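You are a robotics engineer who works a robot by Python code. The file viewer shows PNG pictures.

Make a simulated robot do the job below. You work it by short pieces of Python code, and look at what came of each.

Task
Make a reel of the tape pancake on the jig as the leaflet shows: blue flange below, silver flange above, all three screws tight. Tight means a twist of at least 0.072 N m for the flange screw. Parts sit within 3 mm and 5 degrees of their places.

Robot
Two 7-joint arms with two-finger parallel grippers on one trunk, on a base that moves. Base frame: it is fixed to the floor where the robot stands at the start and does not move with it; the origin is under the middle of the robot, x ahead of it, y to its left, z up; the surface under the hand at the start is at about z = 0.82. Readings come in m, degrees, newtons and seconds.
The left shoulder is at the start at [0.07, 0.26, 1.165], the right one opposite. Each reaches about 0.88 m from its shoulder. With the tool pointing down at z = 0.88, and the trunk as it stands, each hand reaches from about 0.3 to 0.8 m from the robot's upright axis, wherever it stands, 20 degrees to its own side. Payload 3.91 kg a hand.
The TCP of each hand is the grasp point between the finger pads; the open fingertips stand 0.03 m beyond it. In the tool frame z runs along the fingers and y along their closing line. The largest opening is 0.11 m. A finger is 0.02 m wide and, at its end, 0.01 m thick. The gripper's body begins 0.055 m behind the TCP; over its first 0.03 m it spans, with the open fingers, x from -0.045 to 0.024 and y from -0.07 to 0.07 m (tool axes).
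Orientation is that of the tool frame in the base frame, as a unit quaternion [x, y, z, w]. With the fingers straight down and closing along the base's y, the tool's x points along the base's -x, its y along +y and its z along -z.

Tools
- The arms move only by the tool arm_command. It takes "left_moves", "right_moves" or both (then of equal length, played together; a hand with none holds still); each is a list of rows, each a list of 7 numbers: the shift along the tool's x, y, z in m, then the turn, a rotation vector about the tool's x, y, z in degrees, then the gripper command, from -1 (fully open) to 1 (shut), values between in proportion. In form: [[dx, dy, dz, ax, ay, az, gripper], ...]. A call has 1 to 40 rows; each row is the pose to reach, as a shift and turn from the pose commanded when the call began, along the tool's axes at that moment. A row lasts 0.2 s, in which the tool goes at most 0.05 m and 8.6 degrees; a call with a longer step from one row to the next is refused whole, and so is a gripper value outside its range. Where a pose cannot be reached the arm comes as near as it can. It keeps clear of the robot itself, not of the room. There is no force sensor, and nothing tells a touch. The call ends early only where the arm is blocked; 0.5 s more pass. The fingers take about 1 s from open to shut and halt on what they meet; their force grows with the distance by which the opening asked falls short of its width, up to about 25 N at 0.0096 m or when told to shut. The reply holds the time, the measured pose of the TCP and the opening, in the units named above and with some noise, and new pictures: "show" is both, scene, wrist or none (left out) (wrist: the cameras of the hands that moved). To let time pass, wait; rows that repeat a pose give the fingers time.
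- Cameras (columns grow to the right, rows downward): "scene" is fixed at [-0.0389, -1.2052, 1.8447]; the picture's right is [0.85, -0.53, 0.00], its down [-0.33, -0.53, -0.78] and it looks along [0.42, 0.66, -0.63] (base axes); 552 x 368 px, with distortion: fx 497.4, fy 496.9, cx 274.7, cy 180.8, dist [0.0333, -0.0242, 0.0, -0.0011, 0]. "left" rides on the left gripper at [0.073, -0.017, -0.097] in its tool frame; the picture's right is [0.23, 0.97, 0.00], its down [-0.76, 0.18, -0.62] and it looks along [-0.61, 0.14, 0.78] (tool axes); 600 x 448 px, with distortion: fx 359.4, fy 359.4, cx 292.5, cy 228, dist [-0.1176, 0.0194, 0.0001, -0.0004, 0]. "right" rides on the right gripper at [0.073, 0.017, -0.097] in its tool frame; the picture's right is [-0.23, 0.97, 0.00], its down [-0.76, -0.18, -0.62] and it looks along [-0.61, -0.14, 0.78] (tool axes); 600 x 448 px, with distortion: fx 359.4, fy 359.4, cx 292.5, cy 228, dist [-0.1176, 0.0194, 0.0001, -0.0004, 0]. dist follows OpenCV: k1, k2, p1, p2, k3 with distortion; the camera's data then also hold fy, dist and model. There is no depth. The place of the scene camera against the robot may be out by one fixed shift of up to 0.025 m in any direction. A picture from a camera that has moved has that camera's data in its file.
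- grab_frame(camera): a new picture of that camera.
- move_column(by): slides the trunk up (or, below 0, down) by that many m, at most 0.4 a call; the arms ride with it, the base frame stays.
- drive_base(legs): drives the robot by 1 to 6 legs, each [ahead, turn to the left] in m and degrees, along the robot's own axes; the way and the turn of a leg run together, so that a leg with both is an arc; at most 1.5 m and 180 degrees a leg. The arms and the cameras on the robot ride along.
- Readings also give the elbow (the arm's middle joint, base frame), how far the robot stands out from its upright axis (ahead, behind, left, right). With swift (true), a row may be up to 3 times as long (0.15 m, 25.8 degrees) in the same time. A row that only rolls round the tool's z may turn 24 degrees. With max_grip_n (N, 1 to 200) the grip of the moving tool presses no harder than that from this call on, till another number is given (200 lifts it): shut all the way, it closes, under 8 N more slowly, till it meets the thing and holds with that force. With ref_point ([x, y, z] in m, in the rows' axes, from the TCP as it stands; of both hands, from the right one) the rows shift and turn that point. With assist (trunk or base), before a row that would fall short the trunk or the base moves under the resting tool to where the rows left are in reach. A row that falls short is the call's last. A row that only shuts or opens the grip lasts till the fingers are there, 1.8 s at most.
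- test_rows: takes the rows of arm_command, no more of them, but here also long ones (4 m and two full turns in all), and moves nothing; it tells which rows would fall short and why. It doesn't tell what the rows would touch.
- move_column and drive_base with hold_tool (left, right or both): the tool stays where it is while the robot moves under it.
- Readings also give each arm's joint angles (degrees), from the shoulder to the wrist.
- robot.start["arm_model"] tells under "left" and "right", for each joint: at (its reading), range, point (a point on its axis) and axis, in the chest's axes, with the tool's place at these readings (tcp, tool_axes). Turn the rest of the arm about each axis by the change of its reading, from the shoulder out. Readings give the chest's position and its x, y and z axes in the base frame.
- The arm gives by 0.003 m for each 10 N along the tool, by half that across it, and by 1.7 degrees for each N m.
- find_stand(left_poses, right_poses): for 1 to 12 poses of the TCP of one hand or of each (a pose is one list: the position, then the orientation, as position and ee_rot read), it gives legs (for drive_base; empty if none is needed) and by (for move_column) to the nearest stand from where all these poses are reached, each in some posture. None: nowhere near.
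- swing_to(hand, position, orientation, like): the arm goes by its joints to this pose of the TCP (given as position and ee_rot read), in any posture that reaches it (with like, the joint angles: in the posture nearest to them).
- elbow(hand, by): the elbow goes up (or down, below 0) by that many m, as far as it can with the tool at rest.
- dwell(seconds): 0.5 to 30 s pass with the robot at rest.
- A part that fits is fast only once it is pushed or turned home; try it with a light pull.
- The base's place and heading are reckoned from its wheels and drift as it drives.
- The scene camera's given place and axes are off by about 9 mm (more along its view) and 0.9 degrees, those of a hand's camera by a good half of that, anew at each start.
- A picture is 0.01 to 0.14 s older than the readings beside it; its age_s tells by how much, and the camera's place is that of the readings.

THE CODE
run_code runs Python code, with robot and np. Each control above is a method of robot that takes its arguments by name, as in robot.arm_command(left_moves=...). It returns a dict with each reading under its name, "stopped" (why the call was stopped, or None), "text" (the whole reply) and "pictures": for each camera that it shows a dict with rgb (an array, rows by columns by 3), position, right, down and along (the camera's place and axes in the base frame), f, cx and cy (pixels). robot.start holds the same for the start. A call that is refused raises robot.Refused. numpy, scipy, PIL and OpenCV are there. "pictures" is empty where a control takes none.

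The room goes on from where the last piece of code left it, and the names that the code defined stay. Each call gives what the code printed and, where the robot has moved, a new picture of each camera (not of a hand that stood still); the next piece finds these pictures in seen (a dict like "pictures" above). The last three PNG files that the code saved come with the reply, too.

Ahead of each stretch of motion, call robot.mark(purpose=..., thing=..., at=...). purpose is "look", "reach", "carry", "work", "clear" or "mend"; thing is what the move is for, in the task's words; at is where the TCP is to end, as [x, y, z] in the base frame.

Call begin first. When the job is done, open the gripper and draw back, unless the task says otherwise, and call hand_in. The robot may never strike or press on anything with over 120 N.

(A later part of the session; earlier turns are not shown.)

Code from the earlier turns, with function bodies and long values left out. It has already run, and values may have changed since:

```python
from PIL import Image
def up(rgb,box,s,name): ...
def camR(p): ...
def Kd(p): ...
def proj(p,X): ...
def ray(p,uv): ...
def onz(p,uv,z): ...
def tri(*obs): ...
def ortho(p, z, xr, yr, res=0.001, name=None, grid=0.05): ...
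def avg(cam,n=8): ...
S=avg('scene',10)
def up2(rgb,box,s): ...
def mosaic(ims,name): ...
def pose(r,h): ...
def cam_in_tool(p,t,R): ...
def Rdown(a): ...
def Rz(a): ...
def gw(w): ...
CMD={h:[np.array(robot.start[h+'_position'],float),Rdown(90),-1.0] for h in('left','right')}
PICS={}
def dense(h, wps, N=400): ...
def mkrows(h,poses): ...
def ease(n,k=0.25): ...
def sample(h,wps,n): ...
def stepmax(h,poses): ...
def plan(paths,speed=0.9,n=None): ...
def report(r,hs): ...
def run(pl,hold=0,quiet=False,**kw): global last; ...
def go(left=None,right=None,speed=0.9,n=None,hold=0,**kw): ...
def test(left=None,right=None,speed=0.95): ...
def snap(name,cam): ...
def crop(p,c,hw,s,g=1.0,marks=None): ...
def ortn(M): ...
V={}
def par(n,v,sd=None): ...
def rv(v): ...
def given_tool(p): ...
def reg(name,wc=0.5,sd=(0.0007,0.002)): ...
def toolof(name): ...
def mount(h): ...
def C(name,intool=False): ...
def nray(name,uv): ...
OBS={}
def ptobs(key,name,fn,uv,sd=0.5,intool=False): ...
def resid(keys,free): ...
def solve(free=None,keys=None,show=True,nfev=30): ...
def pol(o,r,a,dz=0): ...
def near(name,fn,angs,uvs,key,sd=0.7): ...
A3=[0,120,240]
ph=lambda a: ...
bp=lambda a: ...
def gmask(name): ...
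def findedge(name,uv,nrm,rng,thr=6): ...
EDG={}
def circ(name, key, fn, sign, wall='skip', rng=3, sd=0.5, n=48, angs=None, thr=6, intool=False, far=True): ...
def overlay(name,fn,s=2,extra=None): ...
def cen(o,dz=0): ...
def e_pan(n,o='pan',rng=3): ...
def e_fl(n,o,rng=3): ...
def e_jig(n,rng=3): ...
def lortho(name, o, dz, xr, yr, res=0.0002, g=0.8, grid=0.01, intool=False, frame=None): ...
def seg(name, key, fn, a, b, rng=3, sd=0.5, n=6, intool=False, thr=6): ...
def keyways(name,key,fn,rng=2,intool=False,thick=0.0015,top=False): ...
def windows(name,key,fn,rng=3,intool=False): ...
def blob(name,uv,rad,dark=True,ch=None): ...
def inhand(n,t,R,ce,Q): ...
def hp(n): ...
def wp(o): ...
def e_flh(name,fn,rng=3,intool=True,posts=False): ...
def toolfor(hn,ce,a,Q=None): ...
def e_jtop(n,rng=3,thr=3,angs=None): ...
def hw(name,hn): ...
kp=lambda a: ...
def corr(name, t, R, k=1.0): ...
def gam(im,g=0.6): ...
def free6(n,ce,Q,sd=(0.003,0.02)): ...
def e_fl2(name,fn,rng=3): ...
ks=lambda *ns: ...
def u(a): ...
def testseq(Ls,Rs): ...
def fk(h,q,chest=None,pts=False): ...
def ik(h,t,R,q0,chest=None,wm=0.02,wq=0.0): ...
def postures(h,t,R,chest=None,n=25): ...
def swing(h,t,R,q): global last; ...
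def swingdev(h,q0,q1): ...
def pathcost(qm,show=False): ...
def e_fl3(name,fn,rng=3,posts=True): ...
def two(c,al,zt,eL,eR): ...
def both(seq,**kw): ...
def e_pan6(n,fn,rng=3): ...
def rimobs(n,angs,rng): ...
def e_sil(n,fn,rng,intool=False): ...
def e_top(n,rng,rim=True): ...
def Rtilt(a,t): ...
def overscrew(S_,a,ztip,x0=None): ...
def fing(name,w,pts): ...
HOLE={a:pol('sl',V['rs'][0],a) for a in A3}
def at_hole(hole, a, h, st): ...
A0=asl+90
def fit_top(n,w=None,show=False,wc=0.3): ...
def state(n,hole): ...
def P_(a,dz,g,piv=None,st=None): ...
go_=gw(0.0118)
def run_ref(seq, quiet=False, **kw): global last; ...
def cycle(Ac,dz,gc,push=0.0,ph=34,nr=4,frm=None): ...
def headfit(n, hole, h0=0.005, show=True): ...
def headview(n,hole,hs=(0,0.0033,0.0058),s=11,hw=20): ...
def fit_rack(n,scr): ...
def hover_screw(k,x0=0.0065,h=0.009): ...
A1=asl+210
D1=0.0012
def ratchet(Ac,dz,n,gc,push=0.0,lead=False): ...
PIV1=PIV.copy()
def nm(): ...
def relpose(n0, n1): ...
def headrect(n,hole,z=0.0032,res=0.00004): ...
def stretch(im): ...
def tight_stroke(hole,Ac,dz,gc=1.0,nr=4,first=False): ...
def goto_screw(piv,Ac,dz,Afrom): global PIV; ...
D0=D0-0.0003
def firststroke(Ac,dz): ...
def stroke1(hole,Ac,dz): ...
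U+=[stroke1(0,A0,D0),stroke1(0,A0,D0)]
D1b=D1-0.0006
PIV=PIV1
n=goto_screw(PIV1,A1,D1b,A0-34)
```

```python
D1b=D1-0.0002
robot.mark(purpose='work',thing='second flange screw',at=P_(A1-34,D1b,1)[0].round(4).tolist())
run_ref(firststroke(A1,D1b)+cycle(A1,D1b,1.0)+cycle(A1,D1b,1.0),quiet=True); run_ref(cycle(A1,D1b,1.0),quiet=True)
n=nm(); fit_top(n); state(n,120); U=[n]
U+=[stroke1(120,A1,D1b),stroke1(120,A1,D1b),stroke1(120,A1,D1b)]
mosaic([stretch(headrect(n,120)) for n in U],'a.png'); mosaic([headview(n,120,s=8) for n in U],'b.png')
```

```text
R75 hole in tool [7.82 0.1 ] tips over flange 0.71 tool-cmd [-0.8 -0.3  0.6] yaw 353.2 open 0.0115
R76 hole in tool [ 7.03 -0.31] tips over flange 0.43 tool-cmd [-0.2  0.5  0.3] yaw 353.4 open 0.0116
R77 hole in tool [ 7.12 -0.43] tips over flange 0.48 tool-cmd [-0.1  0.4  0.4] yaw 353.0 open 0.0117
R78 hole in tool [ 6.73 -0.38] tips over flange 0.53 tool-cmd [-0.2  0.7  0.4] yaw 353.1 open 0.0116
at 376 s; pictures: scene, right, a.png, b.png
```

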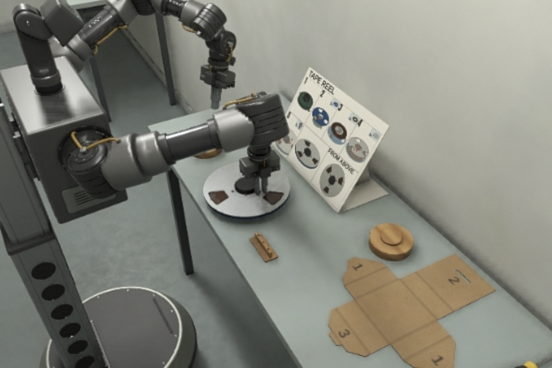

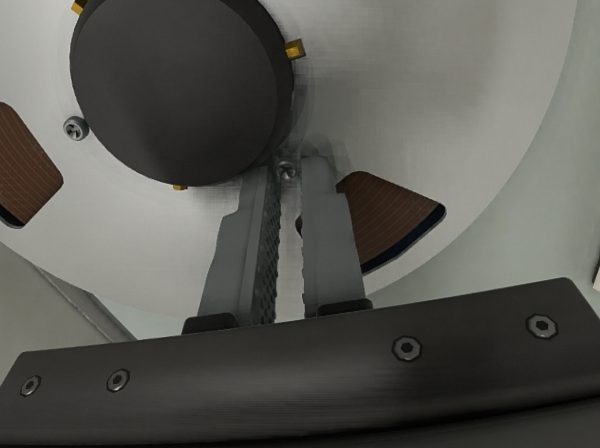

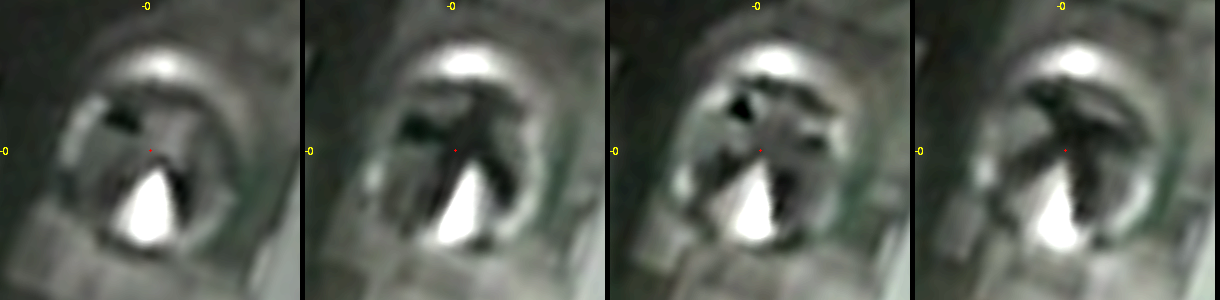

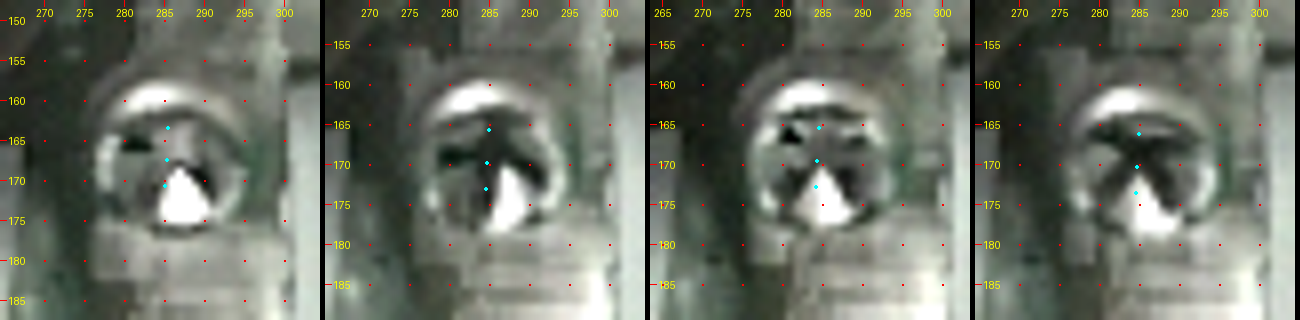

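```python
t0,R0_,_=CMD['right']; end=np.array([0.475,-0.135,1.03])
robot.mark(purpose='clear',thing='tape reel',at=end.tolist())
Wr=[(t0+[0,-0.002,0.025],R0_,go_),(t0+[-0.012,0.02,0.08],Rdown(A1-38),gw(0.06)),(end,Rdown(A1-45),-1.0)]
Wl=[(np.array([0.48,0.19,1.07]),Rtilt(290,-14),-1.0)]
test(left=Wl,right=Wr); go(left=Wl,right=Wr,hold=2)
n=nm(); fit_top(n); nf=n
free6('fin',cen('sl'),wp('sl')[1]); 
for rng in(3,2):
    e_sil(n,lambda:hp('fin'),rng)
    for a in A3: OBS.pop((n,('s_h',a)),None)
    solve(['fin','d_'+n],ks(n),show=rng==2)
up2(PICS[n]['rgb'],(120,0,480,300),4).save('a.png')
mosaic([stretch(headrect(m,h)) for m,h in(('R64',240),('R73',240),('R73',0),('R78',0))],'b.png')
mosaic([stretch(headrect(nf,h)) for h in(240,0,120)],'c.png')
```

```text
5 every row is in reach
left pos [0.4804 0.1908 1.0698] err mm [ 0.4  0.8 -0.2] rot err [ 0.05 -0.12  0.06] open 0.1098 q [127.4, 24.1, -119.1, 102.0, -69.6, 44.4, 5.1] elb [0.3615, 0.3876, 1.3704]
right pos [ 0.4742 -0.1342  1.0306] err mm [-0.8  0.8  0.6] rot err [ 0.07 -0.09  0.28] open 0.1098 q [123.1, 18.5, -112.4, 111.9, -68.0, 24.9, -70.2] elb [0.383, -0.3532, 1.3561]
t 377.7 stopped None chest [-0.0006, 0.0007, 1.1655]
rms 0.47 149
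  fin [-0.  -0.8 -2.8  1.2  2.6 -5.1] +- [0.2 0.2 0.6 2.6 2.6 2.8]
  d_R79 [-0.9 -0.7 -2.7  0.5  0.3 -0. ] +- [0.3 0.3 0.6 1.9 1.9 2. ]
at 378 s; pictures: scene, right, left, a.png, b.png, c.png
```

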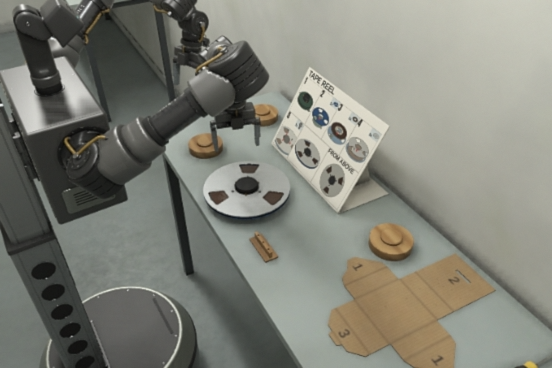

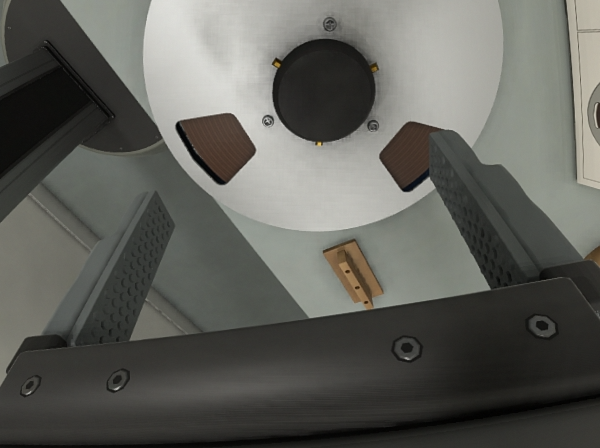

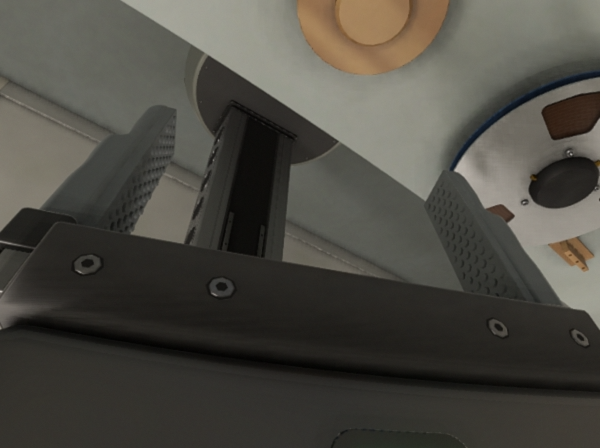

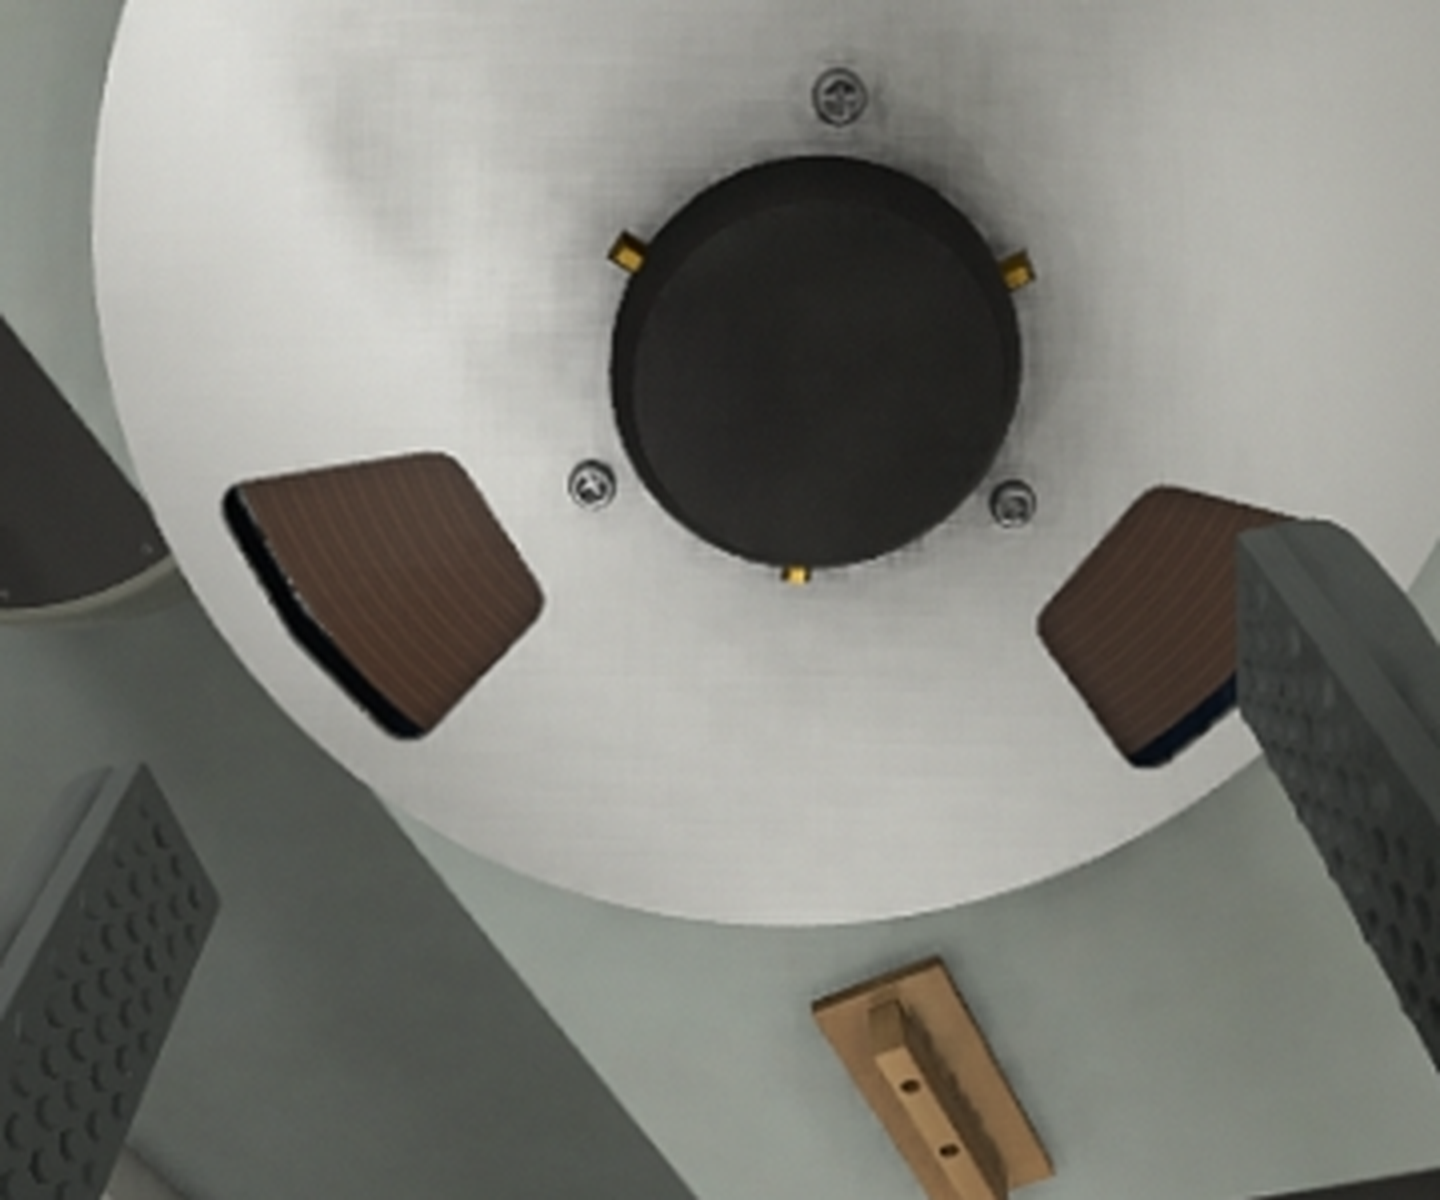

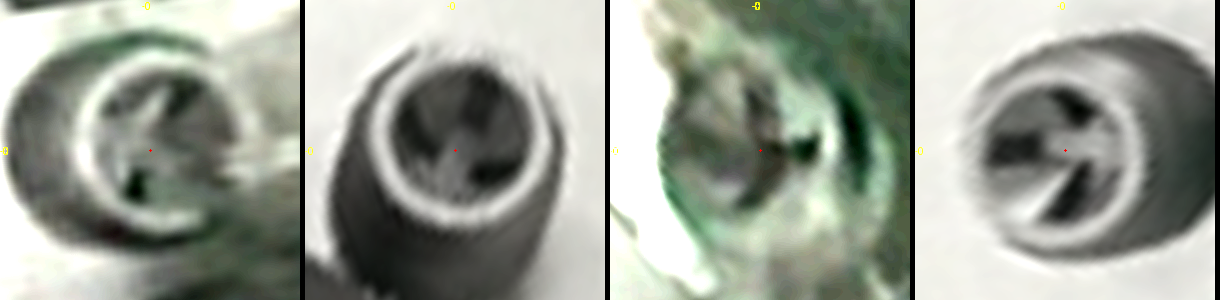

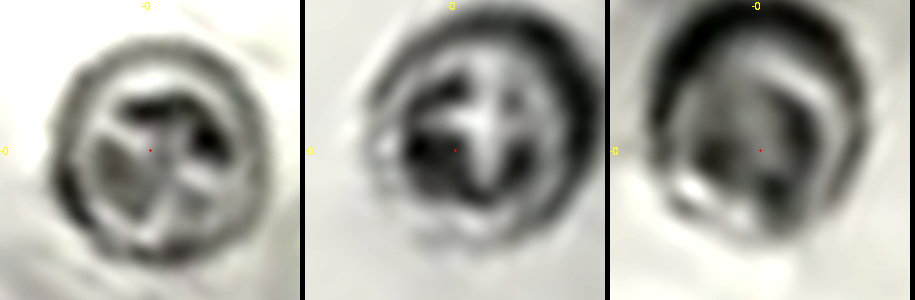

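```python
def head_under(hole,names):
    par('hu',HOLE[hole],np.array([0.002,0.002,0.003])); keys=[]
    for rng in(3,2):
        for n in names: circ(n,('hu',hole),lambda:(V['hu'],0.004),1,'top',rng,n=40,thr=5,far=False)
        keys=[(n,('hu',hole)) for n in names if (n,('hu',hole)) in OBS]; solve(['hu'],keys,show=False)
    print(hole,'head underside from hole, mm',((V['hu']-HOLE[hole])*1000).round(2),[len(EDG[k]) for k in keys])
    for k in keys: del OBS[k]
head_under(240,['R62','R64','R67','R72','R73']); head_under(0,['R71','R72','R73','R77','R78']); 
for n in('R77','R78'):
    m=proj(C(n),[HOLE[120],HOLE[120]+[0,0,0.0032]]); print(n,m.round(1))
S1=robot.grab_frame(camera='scene')['pictures']['scene']
d=np.abs(S1['rgb'].astype(int)-S['rgb'].astype(int)).max(2); mosaic([up2(S1['rgb'],(150,50,552,368),2),Image.fromarray(np.clip(d*4,0,255).astype(np.uint8)[50:,150:]).convert('RGB').resize((804,636))],'a.png')
fit_top(nf); mosaic([crop(PICS[nf],proj(C(nf),HOLE[h]),14,14,0.9,proj(C(nf),[HOLE[h]+0.004*u(a) for a in range(0,360,20)])) for h in(240,0,120)],'b.png')
```

```text
240 head underside from hole, mm [ 0.25  0.16 -0.97] [13, 14, 13, 19, 19]
0 head underside from hole, mm [ 0.01 -0.04 -0.68] [14, 8, 10, 19, 19]
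R77 [[284.7 165.5]
 [284.4 169.5]]
R78 [[285.  166.3]
 [284.8 170.3]]
at 378 s; pictures: a.png, b.png
```

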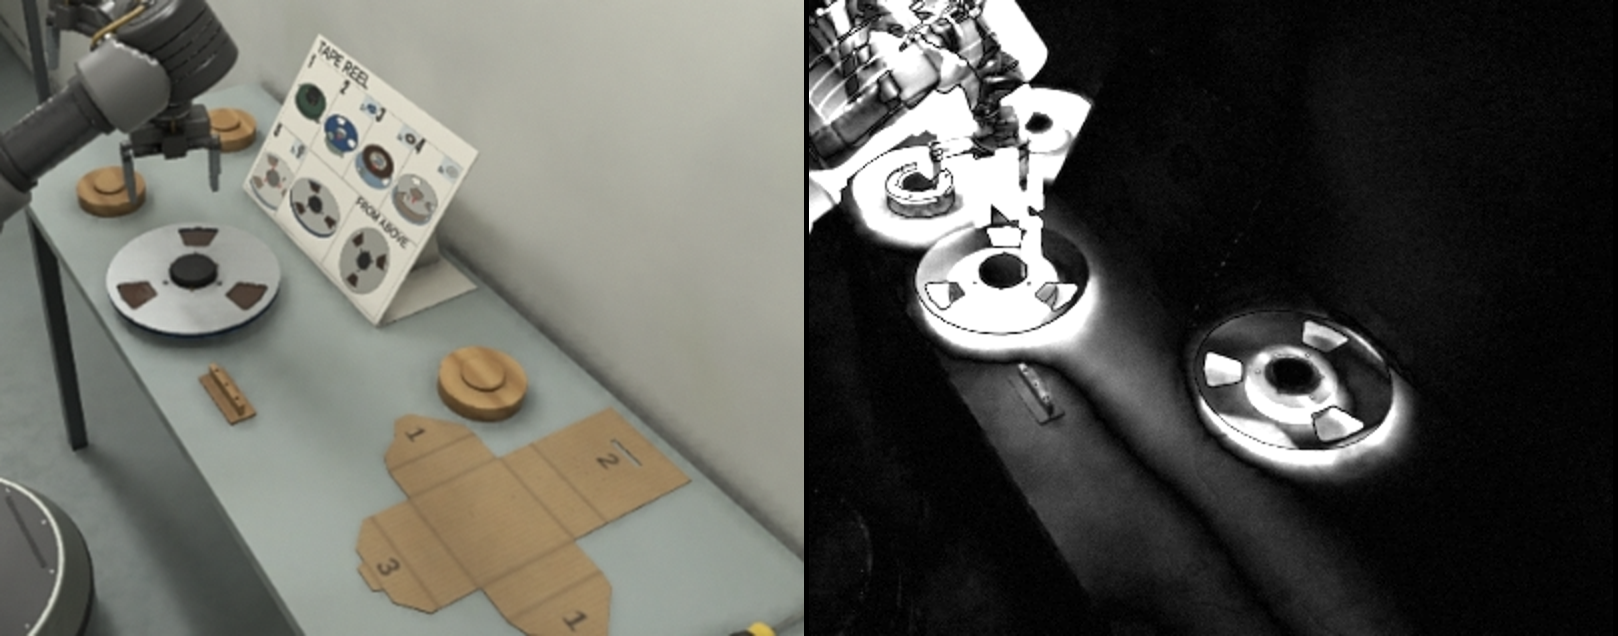

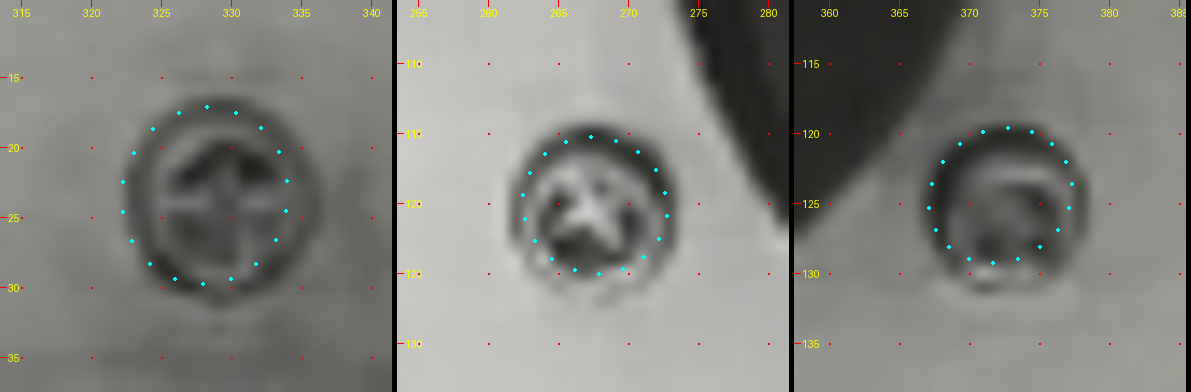

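Request:
hand_in()

```text
Handed in.
```

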